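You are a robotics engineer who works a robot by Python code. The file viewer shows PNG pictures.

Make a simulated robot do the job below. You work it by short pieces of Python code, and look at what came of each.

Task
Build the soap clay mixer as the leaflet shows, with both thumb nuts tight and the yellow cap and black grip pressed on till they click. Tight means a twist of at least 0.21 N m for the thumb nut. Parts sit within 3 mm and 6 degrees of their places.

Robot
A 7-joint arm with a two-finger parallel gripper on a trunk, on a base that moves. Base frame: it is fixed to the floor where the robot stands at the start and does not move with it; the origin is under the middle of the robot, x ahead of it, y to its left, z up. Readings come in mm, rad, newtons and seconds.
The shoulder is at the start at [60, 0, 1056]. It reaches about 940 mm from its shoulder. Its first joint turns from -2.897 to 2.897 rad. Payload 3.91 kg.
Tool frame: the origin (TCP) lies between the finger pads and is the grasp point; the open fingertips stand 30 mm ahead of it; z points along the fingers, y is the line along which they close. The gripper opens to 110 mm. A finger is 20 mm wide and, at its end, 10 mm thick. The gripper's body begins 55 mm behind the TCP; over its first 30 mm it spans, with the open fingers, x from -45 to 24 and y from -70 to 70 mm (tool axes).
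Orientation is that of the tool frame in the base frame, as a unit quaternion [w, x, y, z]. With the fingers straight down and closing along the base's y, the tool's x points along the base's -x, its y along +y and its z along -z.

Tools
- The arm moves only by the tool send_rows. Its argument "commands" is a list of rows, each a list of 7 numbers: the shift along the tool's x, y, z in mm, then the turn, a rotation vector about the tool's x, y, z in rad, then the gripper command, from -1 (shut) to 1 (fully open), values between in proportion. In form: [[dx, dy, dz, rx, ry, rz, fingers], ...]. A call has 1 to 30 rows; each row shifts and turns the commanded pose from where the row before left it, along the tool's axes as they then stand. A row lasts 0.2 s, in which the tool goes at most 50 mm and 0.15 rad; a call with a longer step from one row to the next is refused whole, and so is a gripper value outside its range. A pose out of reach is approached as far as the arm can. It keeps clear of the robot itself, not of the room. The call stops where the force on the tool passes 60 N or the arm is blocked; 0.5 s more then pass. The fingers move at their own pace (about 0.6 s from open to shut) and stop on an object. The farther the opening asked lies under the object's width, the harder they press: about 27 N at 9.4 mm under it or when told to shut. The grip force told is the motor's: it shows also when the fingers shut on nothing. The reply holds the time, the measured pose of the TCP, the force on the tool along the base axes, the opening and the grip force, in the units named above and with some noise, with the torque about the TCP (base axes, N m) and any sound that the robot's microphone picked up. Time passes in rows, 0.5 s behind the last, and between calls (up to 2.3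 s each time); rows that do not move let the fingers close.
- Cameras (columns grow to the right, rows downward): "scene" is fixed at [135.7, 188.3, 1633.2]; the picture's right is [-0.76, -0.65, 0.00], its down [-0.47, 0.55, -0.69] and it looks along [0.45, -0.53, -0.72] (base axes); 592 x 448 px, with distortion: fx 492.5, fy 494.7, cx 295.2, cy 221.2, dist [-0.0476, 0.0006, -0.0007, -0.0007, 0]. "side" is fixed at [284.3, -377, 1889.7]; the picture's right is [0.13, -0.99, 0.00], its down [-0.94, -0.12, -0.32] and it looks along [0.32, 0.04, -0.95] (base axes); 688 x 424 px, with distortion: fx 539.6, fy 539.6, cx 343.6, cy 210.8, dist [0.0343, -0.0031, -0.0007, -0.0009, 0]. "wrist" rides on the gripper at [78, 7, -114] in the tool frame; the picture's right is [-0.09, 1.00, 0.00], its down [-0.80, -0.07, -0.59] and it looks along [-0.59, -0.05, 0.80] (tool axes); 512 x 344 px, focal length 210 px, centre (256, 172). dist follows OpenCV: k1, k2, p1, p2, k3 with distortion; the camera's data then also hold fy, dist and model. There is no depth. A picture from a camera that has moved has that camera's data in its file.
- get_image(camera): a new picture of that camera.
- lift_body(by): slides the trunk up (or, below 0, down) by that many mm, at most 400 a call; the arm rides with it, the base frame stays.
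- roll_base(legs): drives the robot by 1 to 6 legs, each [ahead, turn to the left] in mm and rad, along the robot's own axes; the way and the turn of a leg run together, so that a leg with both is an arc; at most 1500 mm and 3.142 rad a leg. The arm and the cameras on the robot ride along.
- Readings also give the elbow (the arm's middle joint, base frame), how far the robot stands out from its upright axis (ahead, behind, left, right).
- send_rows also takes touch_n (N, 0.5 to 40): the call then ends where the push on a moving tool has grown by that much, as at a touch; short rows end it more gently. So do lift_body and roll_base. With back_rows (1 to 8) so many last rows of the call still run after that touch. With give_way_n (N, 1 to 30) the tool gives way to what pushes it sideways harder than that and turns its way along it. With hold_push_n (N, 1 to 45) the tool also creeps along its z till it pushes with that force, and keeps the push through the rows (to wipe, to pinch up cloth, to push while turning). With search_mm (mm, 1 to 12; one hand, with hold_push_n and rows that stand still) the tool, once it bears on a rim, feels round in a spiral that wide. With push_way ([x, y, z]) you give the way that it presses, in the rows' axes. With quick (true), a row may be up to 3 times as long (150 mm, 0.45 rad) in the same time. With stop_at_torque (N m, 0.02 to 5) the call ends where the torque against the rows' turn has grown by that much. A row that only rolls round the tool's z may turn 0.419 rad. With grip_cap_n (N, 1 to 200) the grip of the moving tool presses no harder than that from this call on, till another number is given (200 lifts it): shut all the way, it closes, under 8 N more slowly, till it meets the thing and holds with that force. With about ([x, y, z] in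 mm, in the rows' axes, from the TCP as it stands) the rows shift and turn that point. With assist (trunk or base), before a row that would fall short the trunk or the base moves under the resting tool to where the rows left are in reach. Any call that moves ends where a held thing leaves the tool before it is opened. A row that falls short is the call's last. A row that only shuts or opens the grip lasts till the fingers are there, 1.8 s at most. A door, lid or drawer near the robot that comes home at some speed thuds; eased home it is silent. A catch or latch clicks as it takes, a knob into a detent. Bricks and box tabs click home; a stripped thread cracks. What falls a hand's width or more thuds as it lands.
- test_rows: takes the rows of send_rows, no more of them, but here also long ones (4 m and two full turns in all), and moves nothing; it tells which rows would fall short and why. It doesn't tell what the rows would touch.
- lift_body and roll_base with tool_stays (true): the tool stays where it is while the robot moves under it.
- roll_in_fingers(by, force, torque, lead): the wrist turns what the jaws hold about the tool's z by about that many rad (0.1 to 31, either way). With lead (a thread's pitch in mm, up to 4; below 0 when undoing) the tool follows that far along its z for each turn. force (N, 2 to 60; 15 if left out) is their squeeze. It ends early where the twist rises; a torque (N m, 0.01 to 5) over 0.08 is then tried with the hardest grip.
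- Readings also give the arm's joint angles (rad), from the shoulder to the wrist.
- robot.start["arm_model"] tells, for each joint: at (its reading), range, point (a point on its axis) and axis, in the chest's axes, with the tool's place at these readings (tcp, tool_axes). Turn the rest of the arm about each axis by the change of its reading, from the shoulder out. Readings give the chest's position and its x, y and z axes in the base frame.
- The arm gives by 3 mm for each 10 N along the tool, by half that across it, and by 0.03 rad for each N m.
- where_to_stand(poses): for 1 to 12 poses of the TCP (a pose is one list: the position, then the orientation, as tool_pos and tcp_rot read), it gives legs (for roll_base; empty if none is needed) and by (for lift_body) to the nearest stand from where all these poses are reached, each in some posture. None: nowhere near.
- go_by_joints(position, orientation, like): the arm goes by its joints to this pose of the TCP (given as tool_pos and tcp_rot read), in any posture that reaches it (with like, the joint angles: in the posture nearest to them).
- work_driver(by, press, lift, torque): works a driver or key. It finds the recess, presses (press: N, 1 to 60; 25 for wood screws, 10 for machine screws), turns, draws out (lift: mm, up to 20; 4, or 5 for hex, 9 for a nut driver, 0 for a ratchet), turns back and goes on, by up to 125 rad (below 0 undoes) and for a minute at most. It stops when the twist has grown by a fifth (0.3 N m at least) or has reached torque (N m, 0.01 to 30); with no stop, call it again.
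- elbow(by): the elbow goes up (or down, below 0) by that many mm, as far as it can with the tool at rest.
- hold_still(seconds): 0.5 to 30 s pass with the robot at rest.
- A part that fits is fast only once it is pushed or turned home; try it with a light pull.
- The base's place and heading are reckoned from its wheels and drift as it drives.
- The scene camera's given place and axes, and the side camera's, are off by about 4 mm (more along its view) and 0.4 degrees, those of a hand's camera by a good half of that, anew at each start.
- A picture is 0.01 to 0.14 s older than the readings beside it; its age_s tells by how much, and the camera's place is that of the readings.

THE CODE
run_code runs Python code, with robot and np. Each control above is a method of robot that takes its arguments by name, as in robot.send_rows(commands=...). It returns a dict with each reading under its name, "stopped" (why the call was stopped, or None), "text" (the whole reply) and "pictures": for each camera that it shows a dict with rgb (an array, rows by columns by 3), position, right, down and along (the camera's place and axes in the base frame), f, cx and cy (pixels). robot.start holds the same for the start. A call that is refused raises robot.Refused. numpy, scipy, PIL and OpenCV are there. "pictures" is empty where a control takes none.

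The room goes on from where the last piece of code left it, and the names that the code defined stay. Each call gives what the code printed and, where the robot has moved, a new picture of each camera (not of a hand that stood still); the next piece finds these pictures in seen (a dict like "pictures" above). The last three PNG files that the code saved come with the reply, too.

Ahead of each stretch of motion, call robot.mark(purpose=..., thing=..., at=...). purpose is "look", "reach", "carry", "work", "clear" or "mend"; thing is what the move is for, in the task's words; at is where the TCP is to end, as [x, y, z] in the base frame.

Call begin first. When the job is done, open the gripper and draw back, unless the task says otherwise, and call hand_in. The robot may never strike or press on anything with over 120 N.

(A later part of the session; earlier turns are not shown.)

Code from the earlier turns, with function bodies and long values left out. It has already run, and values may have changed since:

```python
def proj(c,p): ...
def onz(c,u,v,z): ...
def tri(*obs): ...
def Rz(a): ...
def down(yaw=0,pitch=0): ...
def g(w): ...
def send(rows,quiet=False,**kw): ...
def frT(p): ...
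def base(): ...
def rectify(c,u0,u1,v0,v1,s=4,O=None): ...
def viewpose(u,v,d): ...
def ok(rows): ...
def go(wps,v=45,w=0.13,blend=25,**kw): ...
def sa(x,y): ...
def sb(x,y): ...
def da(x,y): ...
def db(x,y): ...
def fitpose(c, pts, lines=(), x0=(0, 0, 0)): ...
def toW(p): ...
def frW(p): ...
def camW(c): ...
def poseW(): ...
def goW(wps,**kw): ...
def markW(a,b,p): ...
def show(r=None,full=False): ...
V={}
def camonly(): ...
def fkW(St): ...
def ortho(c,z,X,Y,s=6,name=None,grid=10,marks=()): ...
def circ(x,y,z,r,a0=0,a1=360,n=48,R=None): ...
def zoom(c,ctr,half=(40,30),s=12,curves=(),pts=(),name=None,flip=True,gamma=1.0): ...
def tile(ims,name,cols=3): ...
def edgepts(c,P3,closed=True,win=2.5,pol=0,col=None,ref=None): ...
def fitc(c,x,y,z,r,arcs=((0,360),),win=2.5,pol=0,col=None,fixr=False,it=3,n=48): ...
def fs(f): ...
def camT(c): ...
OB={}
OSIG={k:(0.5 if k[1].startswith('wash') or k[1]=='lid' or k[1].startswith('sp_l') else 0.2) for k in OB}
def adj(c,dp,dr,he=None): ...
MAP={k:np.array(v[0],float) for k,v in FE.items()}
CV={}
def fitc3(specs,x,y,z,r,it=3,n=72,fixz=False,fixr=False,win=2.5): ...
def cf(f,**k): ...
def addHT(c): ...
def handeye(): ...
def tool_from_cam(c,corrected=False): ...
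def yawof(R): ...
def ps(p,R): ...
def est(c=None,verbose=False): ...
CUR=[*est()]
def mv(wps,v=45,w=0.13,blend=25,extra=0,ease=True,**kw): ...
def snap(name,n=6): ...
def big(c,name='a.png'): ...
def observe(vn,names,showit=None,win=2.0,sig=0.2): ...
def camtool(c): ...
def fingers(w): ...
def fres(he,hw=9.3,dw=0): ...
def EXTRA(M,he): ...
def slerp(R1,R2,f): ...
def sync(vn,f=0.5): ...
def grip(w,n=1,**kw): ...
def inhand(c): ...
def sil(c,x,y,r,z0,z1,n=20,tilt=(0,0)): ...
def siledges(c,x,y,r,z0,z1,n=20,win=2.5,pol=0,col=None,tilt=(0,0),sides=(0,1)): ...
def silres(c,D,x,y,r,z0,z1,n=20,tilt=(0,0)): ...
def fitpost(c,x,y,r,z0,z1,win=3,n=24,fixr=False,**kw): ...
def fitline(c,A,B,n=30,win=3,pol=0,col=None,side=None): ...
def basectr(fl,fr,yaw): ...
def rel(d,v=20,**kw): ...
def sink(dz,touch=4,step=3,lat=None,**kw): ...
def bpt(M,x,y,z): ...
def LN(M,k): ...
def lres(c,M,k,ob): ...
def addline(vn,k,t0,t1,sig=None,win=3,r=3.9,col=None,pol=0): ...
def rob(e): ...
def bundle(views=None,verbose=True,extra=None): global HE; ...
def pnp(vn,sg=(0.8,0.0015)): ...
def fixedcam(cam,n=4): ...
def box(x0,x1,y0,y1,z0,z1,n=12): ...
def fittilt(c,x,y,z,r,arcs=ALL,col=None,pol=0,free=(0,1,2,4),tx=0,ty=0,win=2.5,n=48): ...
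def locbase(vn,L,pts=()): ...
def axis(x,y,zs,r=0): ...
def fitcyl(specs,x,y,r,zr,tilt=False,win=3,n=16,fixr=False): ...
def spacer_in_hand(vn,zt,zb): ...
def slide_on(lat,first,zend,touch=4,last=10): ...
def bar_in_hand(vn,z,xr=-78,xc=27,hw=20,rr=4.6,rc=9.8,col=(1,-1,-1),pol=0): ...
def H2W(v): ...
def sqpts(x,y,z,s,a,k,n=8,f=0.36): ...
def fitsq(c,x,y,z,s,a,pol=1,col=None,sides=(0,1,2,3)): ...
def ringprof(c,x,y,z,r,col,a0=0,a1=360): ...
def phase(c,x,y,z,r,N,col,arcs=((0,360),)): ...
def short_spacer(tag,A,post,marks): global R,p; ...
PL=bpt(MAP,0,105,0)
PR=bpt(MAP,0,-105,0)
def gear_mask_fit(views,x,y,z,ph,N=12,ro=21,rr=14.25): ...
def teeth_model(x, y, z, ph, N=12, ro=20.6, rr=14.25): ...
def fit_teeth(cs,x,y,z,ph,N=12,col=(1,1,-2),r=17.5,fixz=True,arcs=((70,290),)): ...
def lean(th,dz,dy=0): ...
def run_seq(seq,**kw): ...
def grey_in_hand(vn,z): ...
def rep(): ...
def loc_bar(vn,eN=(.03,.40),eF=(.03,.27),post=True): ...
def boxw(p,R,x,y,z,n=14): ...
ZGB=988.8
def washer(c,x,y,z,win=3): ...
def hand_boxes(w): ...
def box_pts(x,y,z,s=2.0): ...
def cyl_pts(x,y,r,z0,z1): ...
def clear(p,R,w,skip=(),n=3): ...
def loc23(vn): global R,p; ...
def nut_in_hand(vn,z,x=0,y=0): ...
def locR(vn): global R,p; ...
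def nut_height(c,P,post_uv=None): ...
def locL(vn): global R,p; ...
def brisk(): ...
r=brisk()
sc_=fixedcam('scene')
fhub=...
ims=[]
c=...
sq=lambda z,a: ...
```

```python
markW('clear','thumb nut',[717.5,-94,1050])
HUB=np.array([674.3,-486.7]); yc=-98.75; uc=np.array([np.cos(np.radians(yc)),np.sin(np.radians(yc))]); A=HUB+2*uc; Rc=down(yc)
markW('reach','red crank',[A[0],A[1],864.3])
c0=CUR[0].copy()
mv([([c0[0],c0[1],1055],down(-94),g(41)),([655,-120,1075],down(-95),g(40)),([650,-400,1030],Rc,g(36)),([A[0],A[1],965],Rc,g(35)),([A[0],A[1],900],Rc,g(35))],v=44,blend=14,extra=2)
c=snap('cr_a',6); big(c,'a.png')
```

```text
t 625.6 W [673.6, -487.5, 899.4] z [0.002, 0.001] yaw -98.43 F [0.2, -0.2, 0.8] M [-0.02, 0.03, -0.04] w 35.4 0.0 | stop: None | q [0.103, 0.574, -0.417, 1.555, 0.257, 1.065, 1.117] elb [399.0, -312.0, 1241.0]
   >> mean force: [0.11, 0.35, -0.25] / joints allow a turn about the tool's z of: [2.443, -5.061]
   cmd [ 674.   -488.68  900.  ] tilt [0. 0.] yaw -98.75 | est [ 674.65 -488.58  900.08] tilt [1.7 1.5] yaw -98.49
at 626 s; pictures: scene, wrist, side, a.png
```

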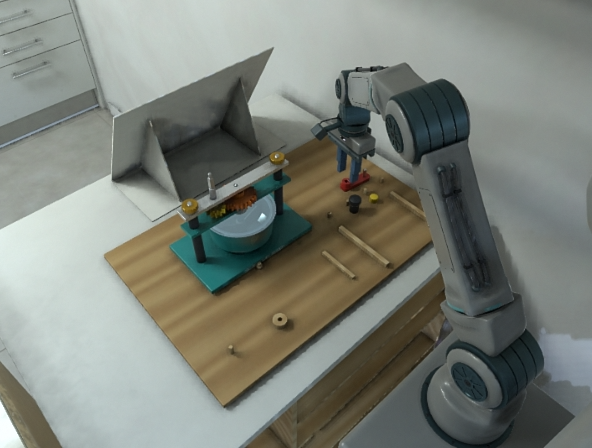

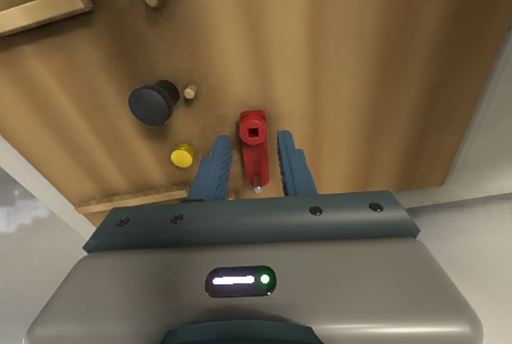

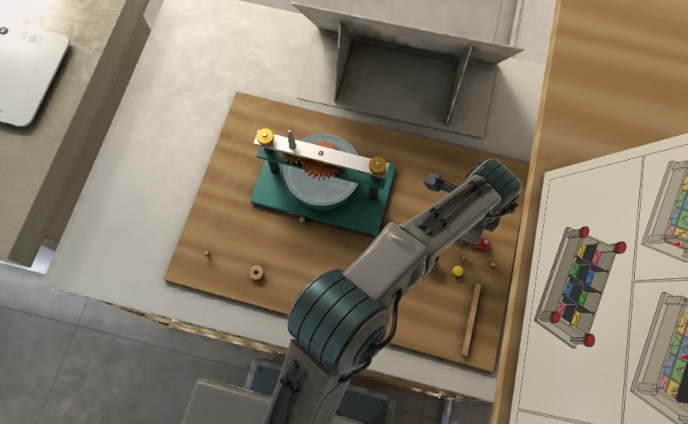

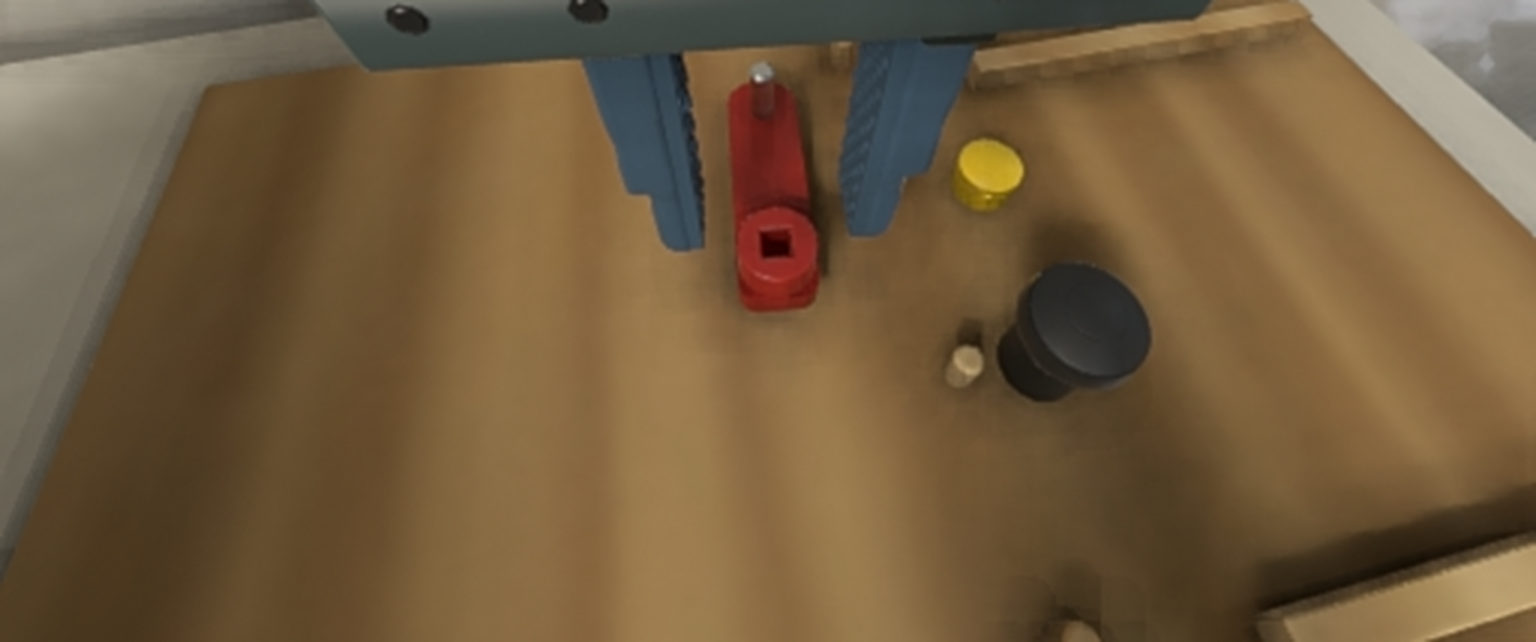

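```python
def crank_in_hand(vn,zt,x=-2,y=0):
    ch=inhand(V[vn]); P_,rms=fitsq(ch,x,y,zt,8.8,0,pol=1); P_,rms=fitsq(ch,P_[0],P_[1],zt,8.8,0,pol=1)
    print(vn,'square',P_.round(2),round(rms,2)); return P_
P_,rms=fitsq(c,HUB[0],HUB[1],852.4,8.8,-8.75,pol=1); print(P_,rms)
MAP['hub']=np.array([674.3,-486.7,852.4]); OB[('cr_a','hub')]=proj(c,[P_[0],P_[1],852.4])[0]; OSIG[('cr_a','hub')]=0.2
c=pnp('cr_a'); p,R=tool_from_cam(c,True); print(ps(p,R))
CUR[0]=p.copy()
mv([([A[0],A[1],880],Rc,g(34)),([A[0],A[1],864.8],Rc,g(33))],v=14,blend=4,extra=2)
c=snap('cr_b',4); P_,rms=fitsq(c,HUB[0],HUB[1],852.4,8.8,-8.75,pol=1); OB[('cr_b','hub')]=proj(c,[P_[0],P_[1],852.4])[0]; OSIG[('cr_b','hub')]=0.2
c=pnp('cr_b'); p,R=tool_from_cam(c,True); print(ps(p,R)); zp=(p[2]+est()[0][2])/2; zt=852.4-zp
P_=crank_in_hand('cr_b',zt); assert abs(P_[0]+2)<2 and abs(P_[1])<2.5
grip(0); grip(0,1)
c=snap('cr_c',5); P_=crank_in_hand('cr_c',zt,P_[0],0)
tile([zoom(inhand(V[v]),(254,165),(34,40),9,gamma=0.8) for v in('cr_b','cr_c')],'a.png',2)
```

```text
[ 674.256 -488.193    8.296   -8.998] 0.1321446916758225
cr_a dv [-0.03  1.06 -0.49] [ 0.7 -0.  -0.1] {'hub': 0.06} {}
[ 675.1  -488.15  899.65] tilt [0.8 2.5] yaw -98.49
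t 626.9 W [672.9, -486.9, 863.9] z [0.003, 0.003] yaw -98.59 F [-0.8, -0.2, -0.7] M [0.01, -0.01, -0.01] w 33.2 0.0 | stop: None | q [0.11, 0.614, -0.403, 1.595, 0.276, 0.988, 1.101] elb [412.0, -317.0, 1232.0]
   >> mean force: [-0.04, -0.04, -0.23] / joints allow a turn about the tool's z of: [2.443, -5.061]
   cmd [ 674.   -488.68  864.8 ] tilt [0. 0.] yaw -98.75 | est [ 673.57 -488.33  865.06] tilt [2.2 1.2] yaw -98.52
cr_b dv [ 1.07  1.07 -0.8 ] [ 0.7 -0.5  0.2] {'hub': 0.08} {}
[ 674.01 -488.68  864.43] tilt [2.2 0.9] yaw -98.51
cr_b square [-1.74 -0.08  8.55  0.28] 0.19
t 627.5 W [673.1, -486.9, 863.9] z [0.003, -0.0] yaw -98.59 F [0.7, -0.0, 0.4] M [0.0, 0.01, 0.0] w 22.9 26.9 | stop: None | q [0.11, 0.614, -0.403, 1.595, 0.276, 0.988, 1.101] elb [412.0, -317.0, 1232.0]
   >> mean force: [0.34, -0.15, 0.06] / joints allow a turn about the tool's z of: [2.443, -5.061]
t 627.8 W [673.1, -486.9, 863.9] z [0.003, -0.0] yaw -98.59 F [-0.2, -0.4, 1.0] M [-0.05, 0.04, -0.01] w 22.9 27.0 | stop: None | q [0.11, 0.614, -0.403, 1.595, 0.276, 0.988, 1.101] elb [412.0, -317.0, 1232.0]
   >> mean force: [-0.37, 0.1, 0.11] / joints allow a turn about the tool's z of: [2.443, -5.061]
cr_c square [-1.67  0.02  8.62  0.87] 0.15
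at 628 s; pictures: scene, wrist, side, a.png
```

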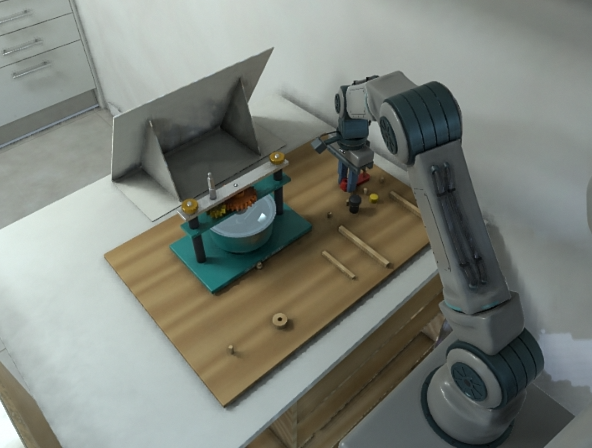

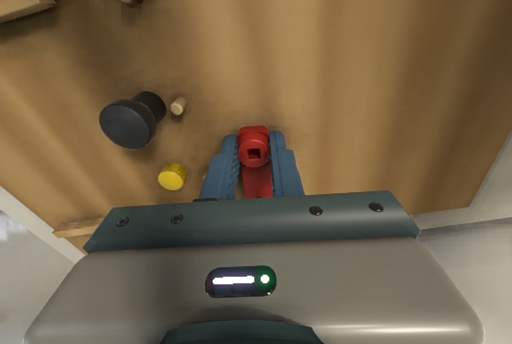

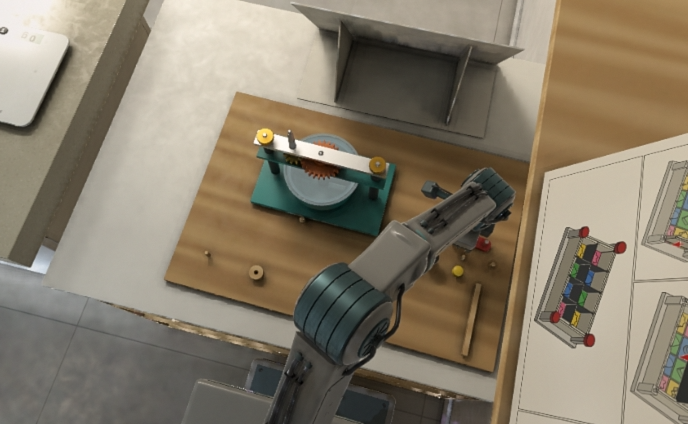

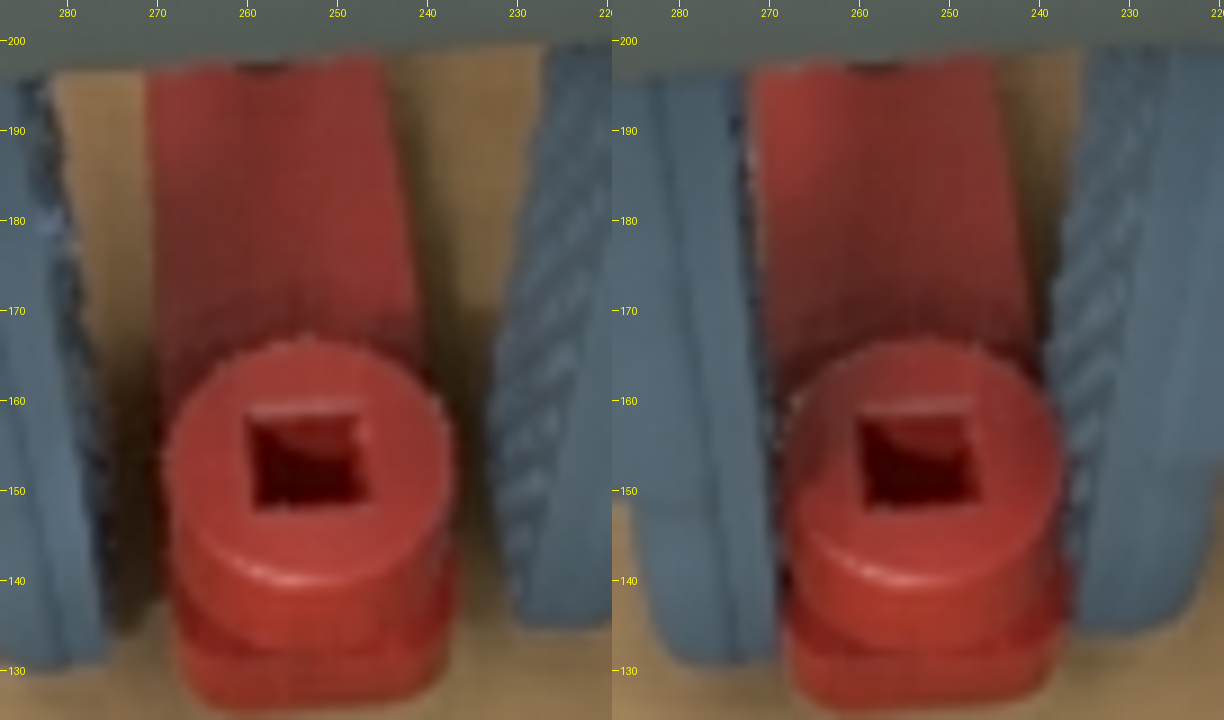

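```python
ch=inhand(V['cr_c']); fhb=fitc(ch,-1.7,-0.3,zt-0.4,11,arcs=((-60,60),),pol=-1,fixr=True); print(fs(fhb))
zb=830.6-zp; kh=np.array([-1.6,-0.35,zb]); PIN=np.array([716.7,-145.7]); Rk=down(-1.5); T_=PIN-(Rz(-1.5)@kh)[:2]; zh=1048.1+4.5-zb
markW('carry','red crank',[T_[0],T_[1],1049.4])
c0=CUR[0].copy()
mv([([c0[0],c0[1],915],Rc),([672,-440,1040],down(-75)),([690,-290,zh+14],down(-30)),([T_[0]-3,T_[1]-20,zh+13],Rk),([T_[0],T_[1],zh+10],Rk),([T_[0],T_[1],zh],Rk)],v=42,blend=12,extra=2)
c=snap('cr_d',6); big(c,'a.png'); P_=crank_in_hand('cr_d',zt,-1.7,0)
tile([zoom(inhand(V[v]),(254,155),(34,48),8,gamma=0.8) for v in('cr_c','cr_d')],'b.png',2)
```

```text
x -0.53 y -0.42 z -12.7 r 11.00 rms 0.23 n 16
t 631.7 W [716.6, -145.4, 1087.2] z [0.002, 0.006] yaw -1.33 F [-0.1, -1.0, -0.9] M [0.02, 0.02, 0.02] w 22.9 27.4 | stop: None | q [-0.244, 0.482, -0.009, 1.112, 0.009, 1.545, 0.243] elb [376.0, -222.0, 1264.0]
   >> mean force: [0.0, -0.12, -0.43] / joints allow a turn about the tool's z of: [2.967, -3.491]
   cmd [ 718.31 -145.39 1086.75] tilt [0. 0.] yaw -1.50 | est [ 716.7  -145.86 1086.72] tilt [1.4 5.3] yaw -1.40
cr_d square [-1.61 -0.21  8.42  2.29] 0.3
at 632 s; pictures: scene, wrist, side, a.png, b.png
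```

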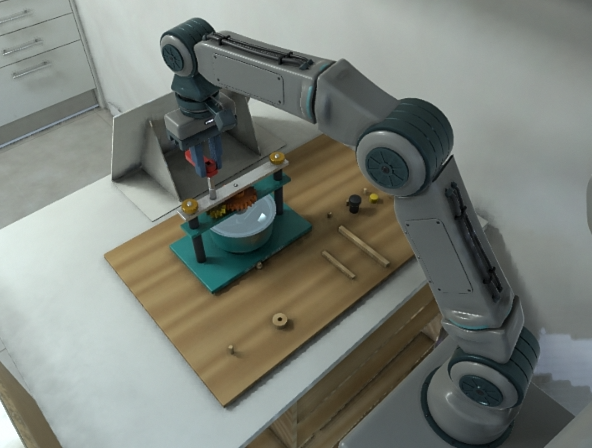

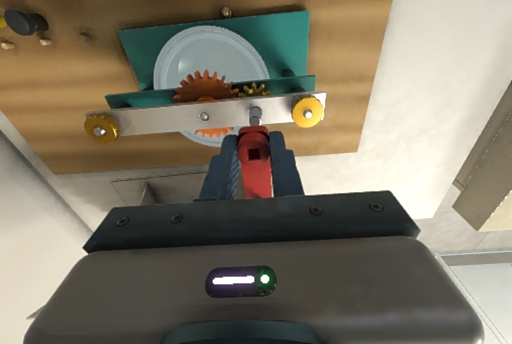

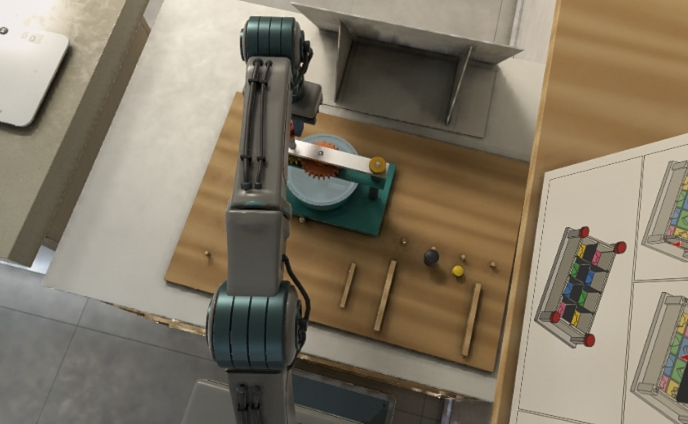

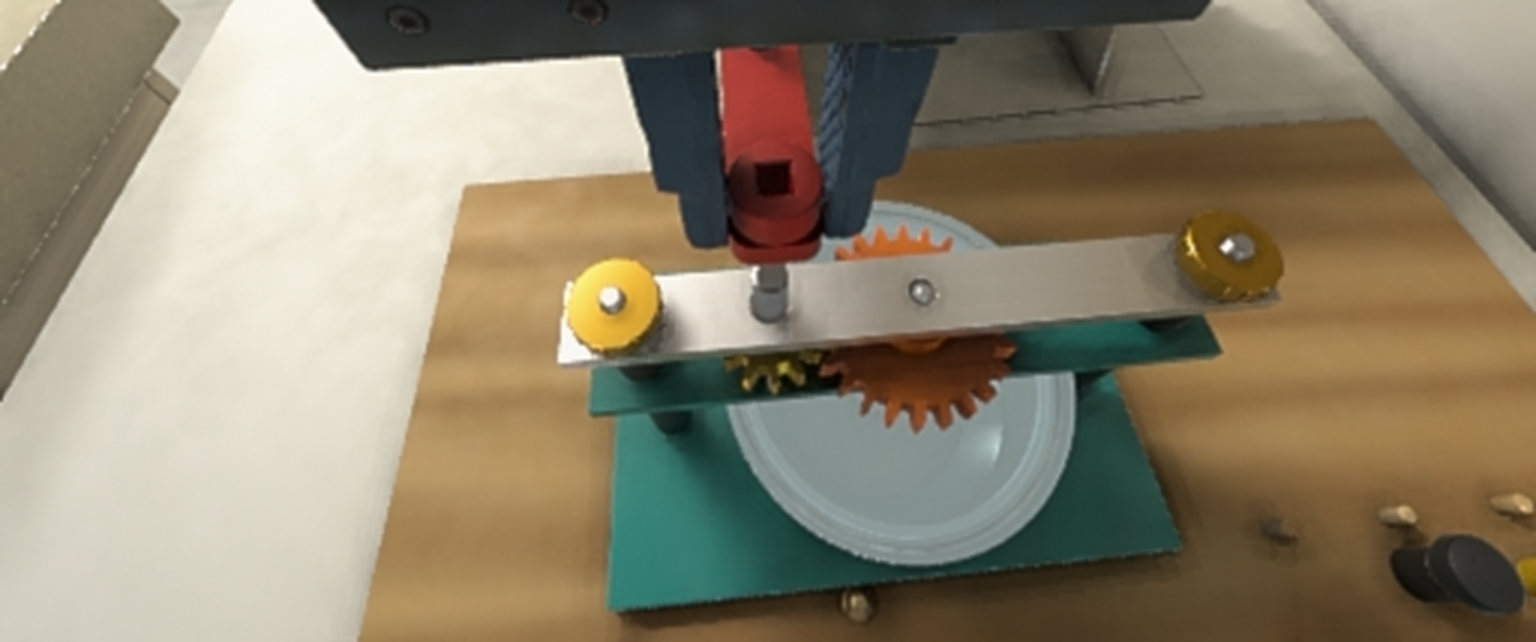

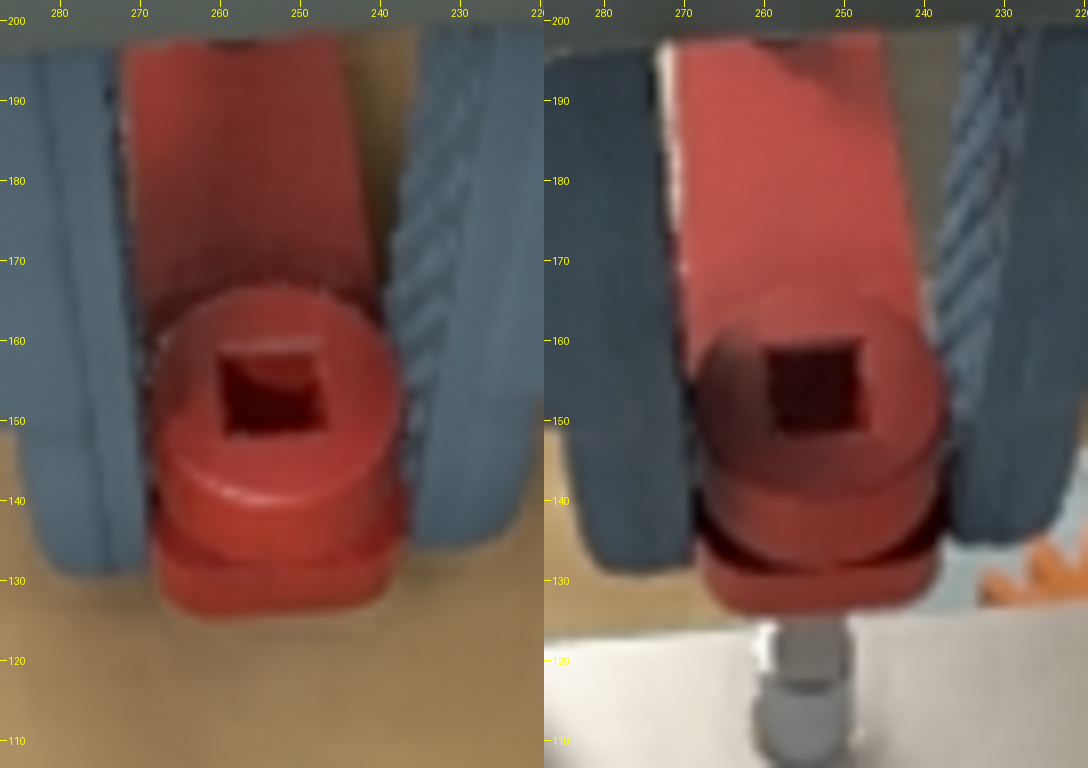

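```python
ch=inhand(V['cr_d'])
a,b=onz(ch,254,166.7,zt-0.4),onz(ch,253.5,140.0,zt-0.4); print('hub',(a+b)/2,a[0]-b[0])
a,b=onz(ch,254,159.9,zt),onz(ch,253.5,148.4,zt); print('square',(a+b)/2,a[0]-b[0])
def locM(vn):
    global p,R
    c,cvs=locbase(vn,[('eN',.02,.97),('eR',.03,.3),('eL',.03,.35)]); p,R=tool_from_cam(c,True)
    fC=fitc(c,715.2,-199,ZGB,4.5,pol=1); print('centre',fs(fC))
    for P0_ in (PL,PR): print('  nut',fs(fitc(c,P0_[0],P0_[1],1003.3,14.7,pol=0,arcs=((-60,60),),fixr=True)))
    return c
c=locM('cr_d')
f=fitpost(c,716.5,-145.5,6,993,1011,pol=1); print('shaft',fs(f))
f2=fitc(c,716.5,-145.5,1014.8,6,arcs=((120,240),),pol=0,fixr=True); print('shoulder',fs(f2))
f3=fitc(c,716.5,-145.5,ZGB,6.7,arcs=((100,260),),pol=1,fixr=True); print('bar hole',fs(f3))
kh=np.array([-1.3,-0.35,zb]); print('hole',H2W(kh))
zoom(c,(254,118),(20,18),22,curves=[cf(f2),cf(f3),sq(1015.3,-1.5)],name='a.png')
```

```text
hub [ -0.918  -0.044 -12.746] 22.252230728123692
square [ -0.901  -0.046 -12.346] 9.607732536753772
cr_d dv [ 0.2   0.18 -0.5 ] [ 0.5 -0.2  0.4] {} {'eN': 0.15, 'eR': 0.3, 'eL': 0.13}
tool [ 716.33 -146.04 1086.36] tilt [0.8 5.2] yaw -1.42
centre x 715.16 y -199.11 z 988.8 r 4.87 rms 0.15 n 48
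  nut x 718.33 y -94.02 z 1003.3 r 14.70 rms 0.14 n 15
  nut x 712.15 y -304.96 z 1003.3 r 14.70 rms 0.38 n 15
shaft x 716.49 y -145.58 z 993.0 r 5.93 rms 0.28 n 42
shoulder x 716.25 y -145.68 z 1014.8 r 6.00 rms 0.02 n 14
bar hole x 716.61 y -145.09 z 988.8 r 6.70 rms 0.12 n 19
hole [ 715.046 -146.182 1052.212]
at 632 s; pictures: a.png
```

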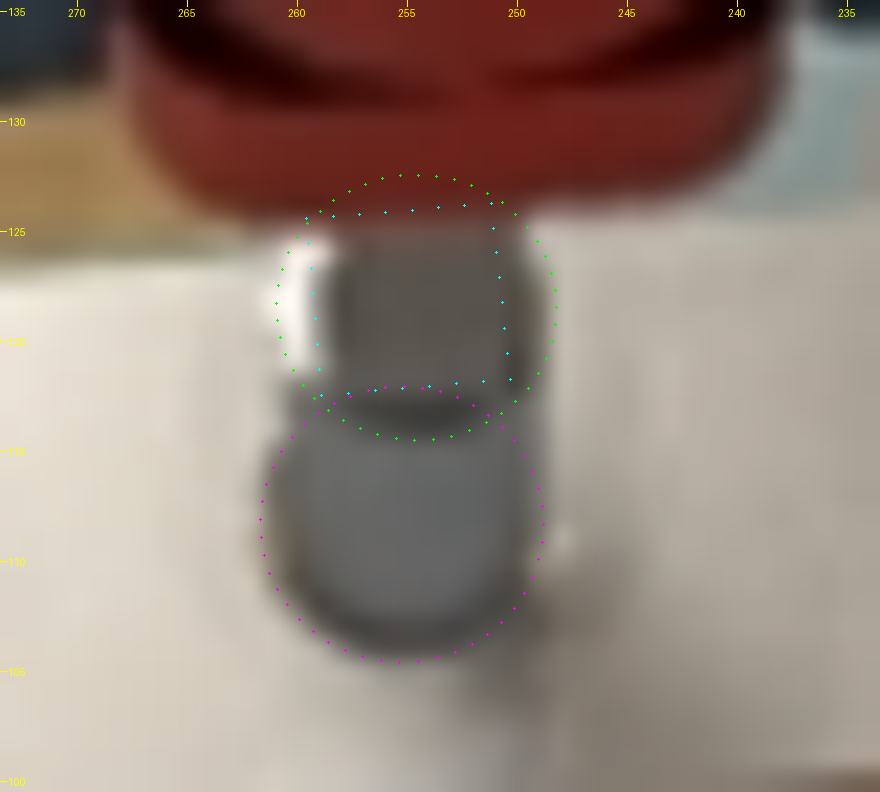

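```python
kh=np.array([-0.9,-0.3,zb]); CUR[0]=p.copy(); d=np.array([716.6,-145.85])-H2W(kh)[:2]; print(d)
r=sink(41,touch=3,step=2.5,lat=d)
c=snap('cr_e',6); P_=crank_in_hand('cr_e',zt,-1.2,0); c=locM('cr_e'); print('underside',H2W(kh))
sc_=fixedcam('scene'); tile([zoom(c,(254,155),(34,44),8,gamma=0.8),zoom(sc_,(203,180),(30,30),12,flip=False)],'b.png',2)
```

```text
[1.153 0.292]
t 636.1 W [717.1, -145.0, 1048.8] z [0.0, 0.002] yaw -1.45 F [-0.2, 0.0, 1.5] M [-0.01, 0.02, 0.03] w 22.9 27.1 | stop: stopped in row 18: the force on the tool changed by as much as was asked; the commanded pose now lies on the row's line, as far along as the tool got | q [-0.244, 0.483, -0.009, 1.215, 0.007, 1.44, 0.244] elb [376.0, -222.0, 1264.0]
   >> joints allow a turn about the tool's z of: [2.967, -3.491] / stopped in row 18: the force on the tool changed by as much as was asked; the commanded pose now lies on the row's line, as far along as the tool got
   cmd [ 717.48 -145.75 1045.36] tilt [0. 0.] yaw -1.50 | est [ 717.84 -144.92 1049.47] tilt [1.4 3.3] yaw -1.47
cr_e square [-2.28 -0.14 11.42 -1.14] 0.2
cr_e dv [ 0.31 -1.11 -0.77] [-1.1 -0.3  0.4] {} {'eN': 0.16, 'eR': 0.2, 'eL': 0.45}
tool [ 717.67 -144.81 1049.44] tilt [1.4 3.5] yaw -1.42
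centre x 715.43 y -198.66 z 988.8 r 4.71 rms 0.22 n 48
  nut x 718.53 y -93.26 z 1003.3 r 14.70 rms 0.23 n 16
  nut x 713.15 y -304.85 z 1003.3 r 14.70 rms 0.19 n 16
underside [ 716.808 -144.967 1015.295]
at 636 s; pictures: scene, wrist, side, b.png
```

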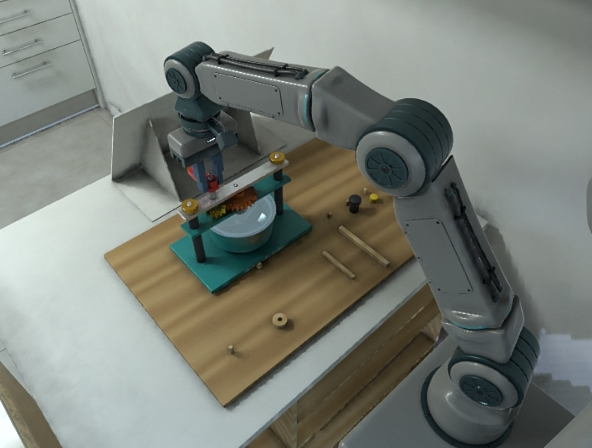

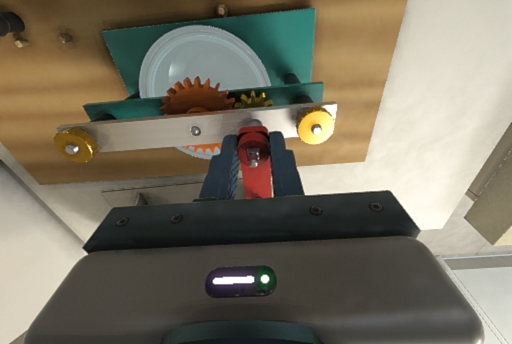

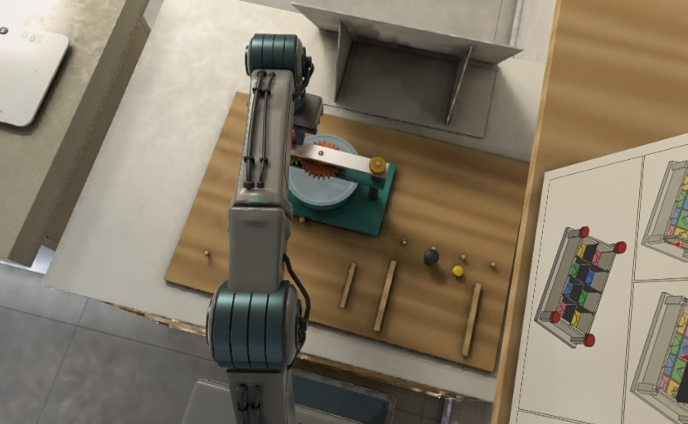

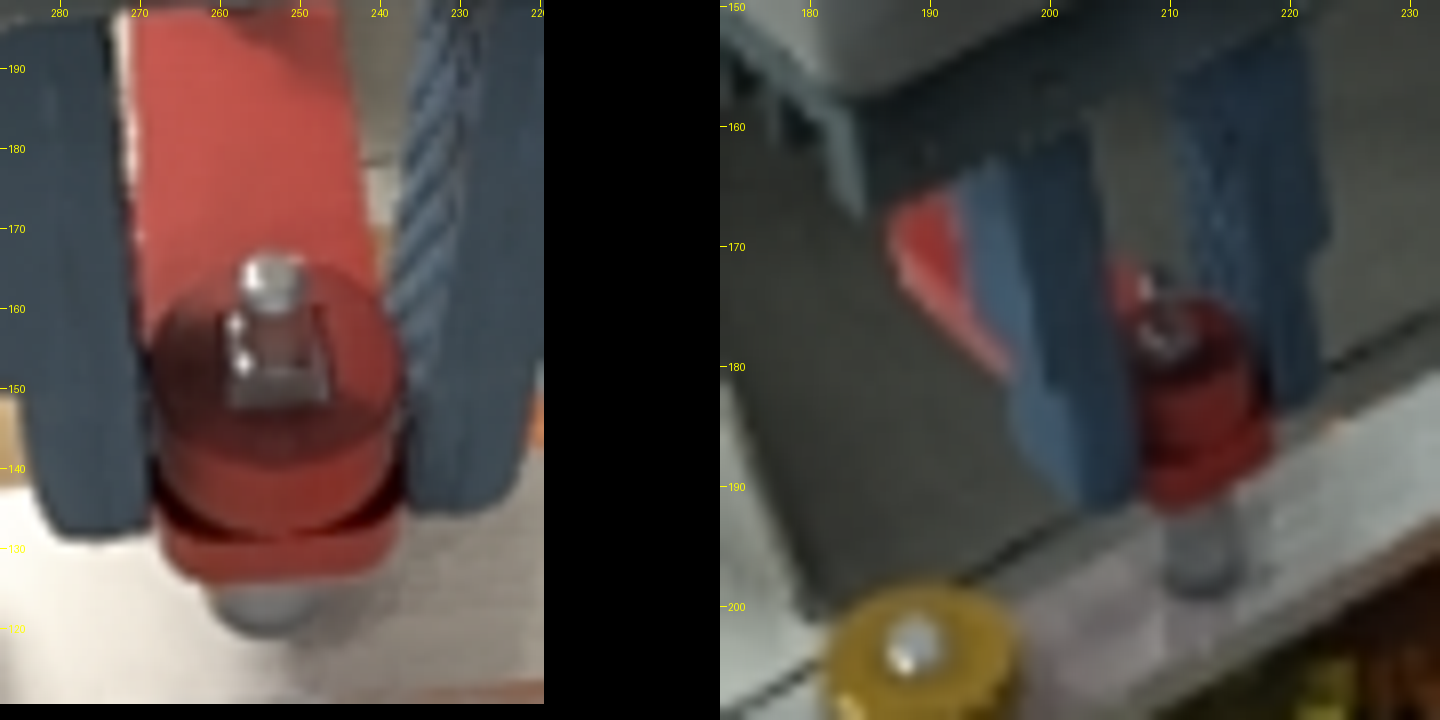

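```python
YC=(-1,-1,1.5)
def arcs_far(c,x,y,w=80):
    a=np.degrees(np.arctan2(y-c['position'][1],x-c['position'][0])); return ((a-w,a+w),)
def arcs_near(c,x,y,w=70):
    a=np.degrees(np.arctan2(y-c['position'][1],x-c['position'][0]))+180; return ((a-w,a+w),)
VS=('cr_a','cr_b','w2_a','gr_a','gr_b','teal_a','w2_b')
fct=fitc3([(CV[v],arcs_far(CV[v],600,-501),YC) for v in VS],600.2,-501.3,842,10,win=3); print('cap top',fs(fct))
fcb=fitc3([(CV[v],arcs_near(CV[v],600,-501),YC) for v in VS],600.2,-501.3,830.6,10,win=3,fixz=True); print('cap foot',fs(fcb))
fkt=fitc3([(CV[v],arcs_far(CV[v],609,-444,70),1) for v in ('cr_a','cr_b','w2_a','w2_b','n2_a')],609.2,-444,865,14,win=3); print('knob top',fs(fkt))
fkb=fitc3([(CV[v],arcs_near(CV[v],609,-444,60),1) for v in ('cr_a','cr_b','w2_a','w2_b','gr_a')],609.2,-444,830.6,10,win=3,fixz=True); print('knob foot',fs(fkb))
tile([zoom(CV[v],[600,-501,836],(24,22),9,curves=[cf(fct,n=24),cf(fcb,n=24)],gamma=0.9) for v in ('cr_a','w2_b','gr_b','pi_c')]+[zoom(CV[v],[609,-444,850],(36,33),6,curves=[cf(fkt,n=30),cf(fkb,n=24),circ(fkt['x'],fkt['y'],857,14,0,360,30)],gamma=0.55) for v in ('cr_a','w2_b','gr_a','pi_a')],'a.png',4)
```

```text
cap top x 599.01 y -501.22 z 843.9 r 10.01 rms 0.29 n 222
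cap foot x 599.05 y -501.33 z 830.6 r 9.07 rms 0.31 n 176
knob top x 608.78 y -443.75 z 867.2 r 14.03 rms 0.30 n 140
knob foot x 608.83 y -443.65 z 830.6 r 10.32 rms 0.33 n 120
at 636 s; pictures: a.png
```

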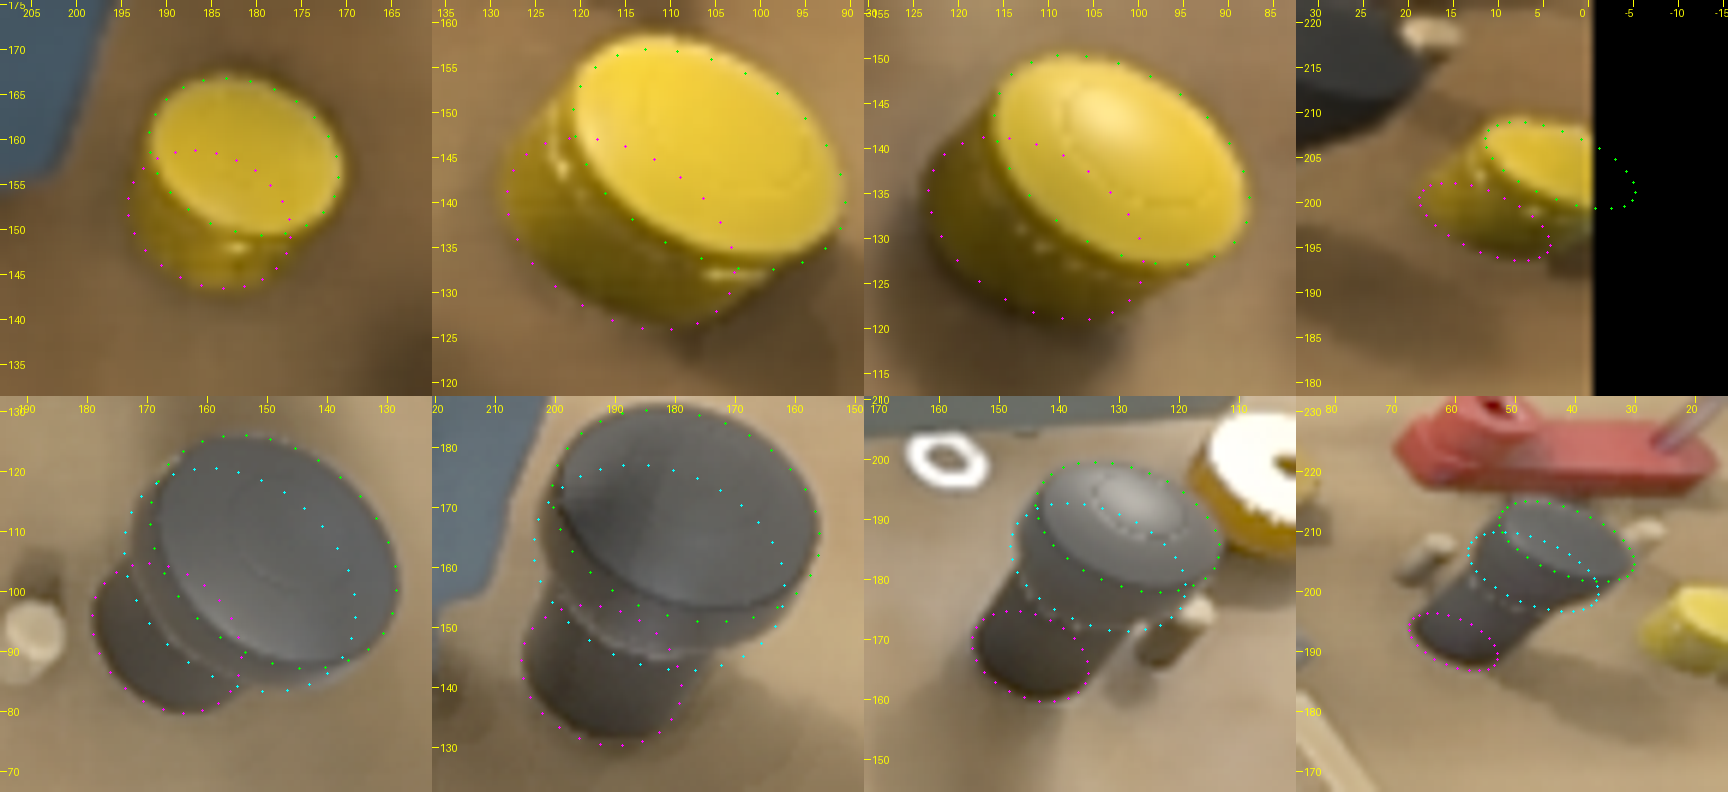

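```python
markW('clear','red crank',[717.5,-145,1090])
grip(33,2); c=snap('cr_f',5)
CAP=np.array([599.0,-501.25,843.9]); KN=np.array([608.8,-443.7,867.2])
markW('reach','yellow cap',[CAP[0],CAP[1],866.5])
c0=CUR[0].copy(); Rk=down(-1.5)
mv([([c0[0],c0[1],1094],Rk,g(33)),([650,-260,1080],Rk,g(31)),([605,-480,985],Rk,g(30)),([CAP[0],CAP[1],940],Rk,g(30)),([CAP[0],CAP[1],900],Rk,g(30))],v=44,blend=14,extra=2)
c=snap('cp_a',6); big(c,'a.png')
sc_=fixedcam('scene'); sd_=fixedcam('side')
tile([zoom(sc_,(200,178),(30,30),12,flip=False),zoom(sd_,(295,130),(30,30),12,flip=False)],'b.png',2)
```

```text
t 636.6 W [717.1, -144.8, 1048.6] z [0.0, 0.004] yaw -1.33 F [0.5, -0.5, -0.5] M [-0.01, -0.01, 0.01] w 33.2 0.1 | stop: None | q [-0.246, 0.483, -0.009, 1.215, 0.007, 1.44, 0.244] elb [376.0, -222.0, 1264.0]
   >> mean force: [0.23, -0.11, 0.67] / joints allow a turn about the tool's z of: [2.967, -3.491]
t 639.8 W [598.1, -502.6, 899.0] z [-0.004, 0.004] yaw -1.33 F [0.2, 0.3, -0.1] M [0.02, 0.02, 0.02] w 30.1 0.1 | stop: None | q [0.318, 0.407, -0.204, 1.794, 0.101, 0.956, -0.56] elb [339.0, -336.0, 1276.0]
   >> mean force: [0.15, 0.3, -0.49] / joints allow a turn about the tool's z of: [4.363, -3.491]
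   cmd [ 599.   -501.25  900.  ] tilt [0. 0.] yaw -1.50 | est [ 598.79 -502.46  899.17] tilt [-3.1  4.5] yaw -1.34
at 640 s; pictures: scene, wrist, side, a.png, b.png
```

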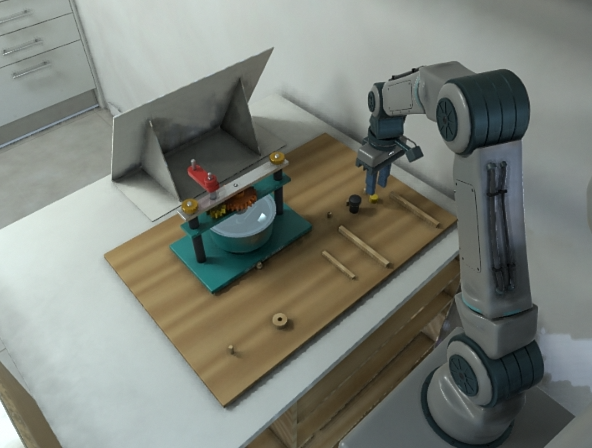

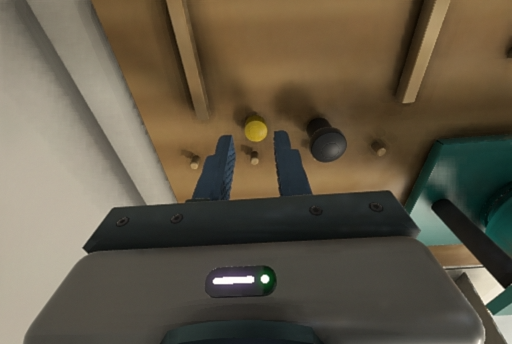

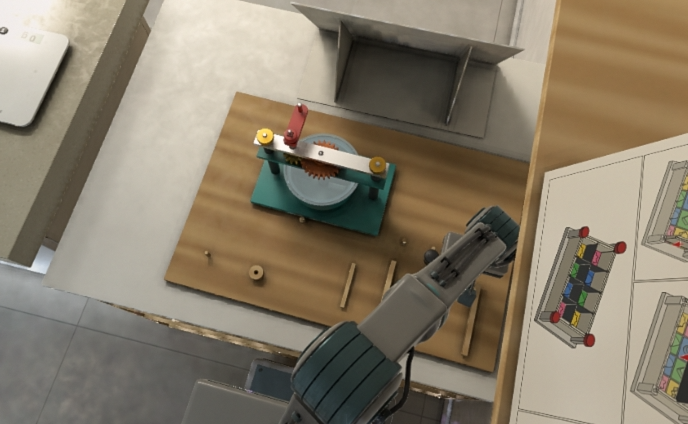

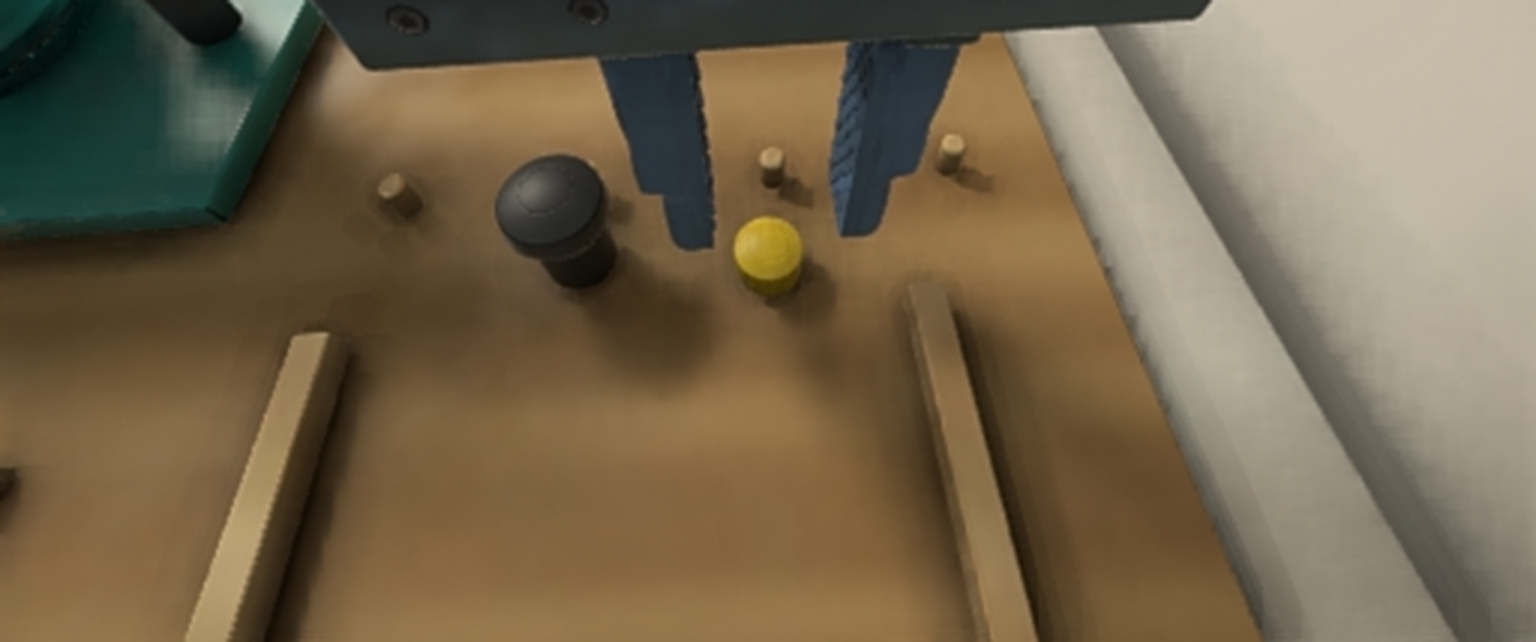

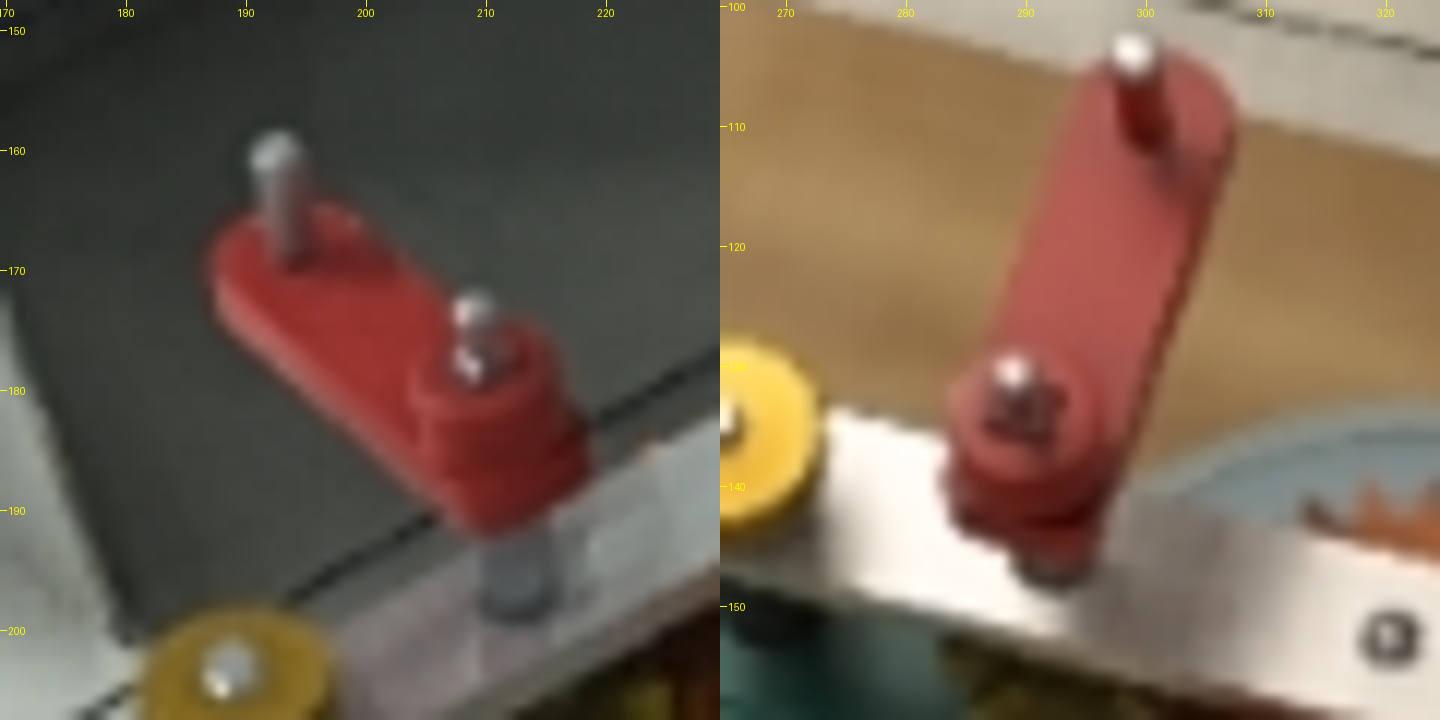

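```python
print(CUR, est())
big(CV['cp_a'],'cp_a_big.png')
```

```text
[array([ 599.  , -501.25,  900.  ]), array([[-1.   ,  0.026,  0.   ],
       [ 0.026,  1.   ,  0.   ],
       [ 0.   ,  0.   , -1.   ]])] (array([ 598.789, -502.457,  899.172]), array([[-1.   ,  0.023, -0.003],
       [ 0.023,  1.   ,  0.004],
       [ 0.003,  0.004, -1.   ]]))
at 640 s; pictures: cp_a_big.png
```

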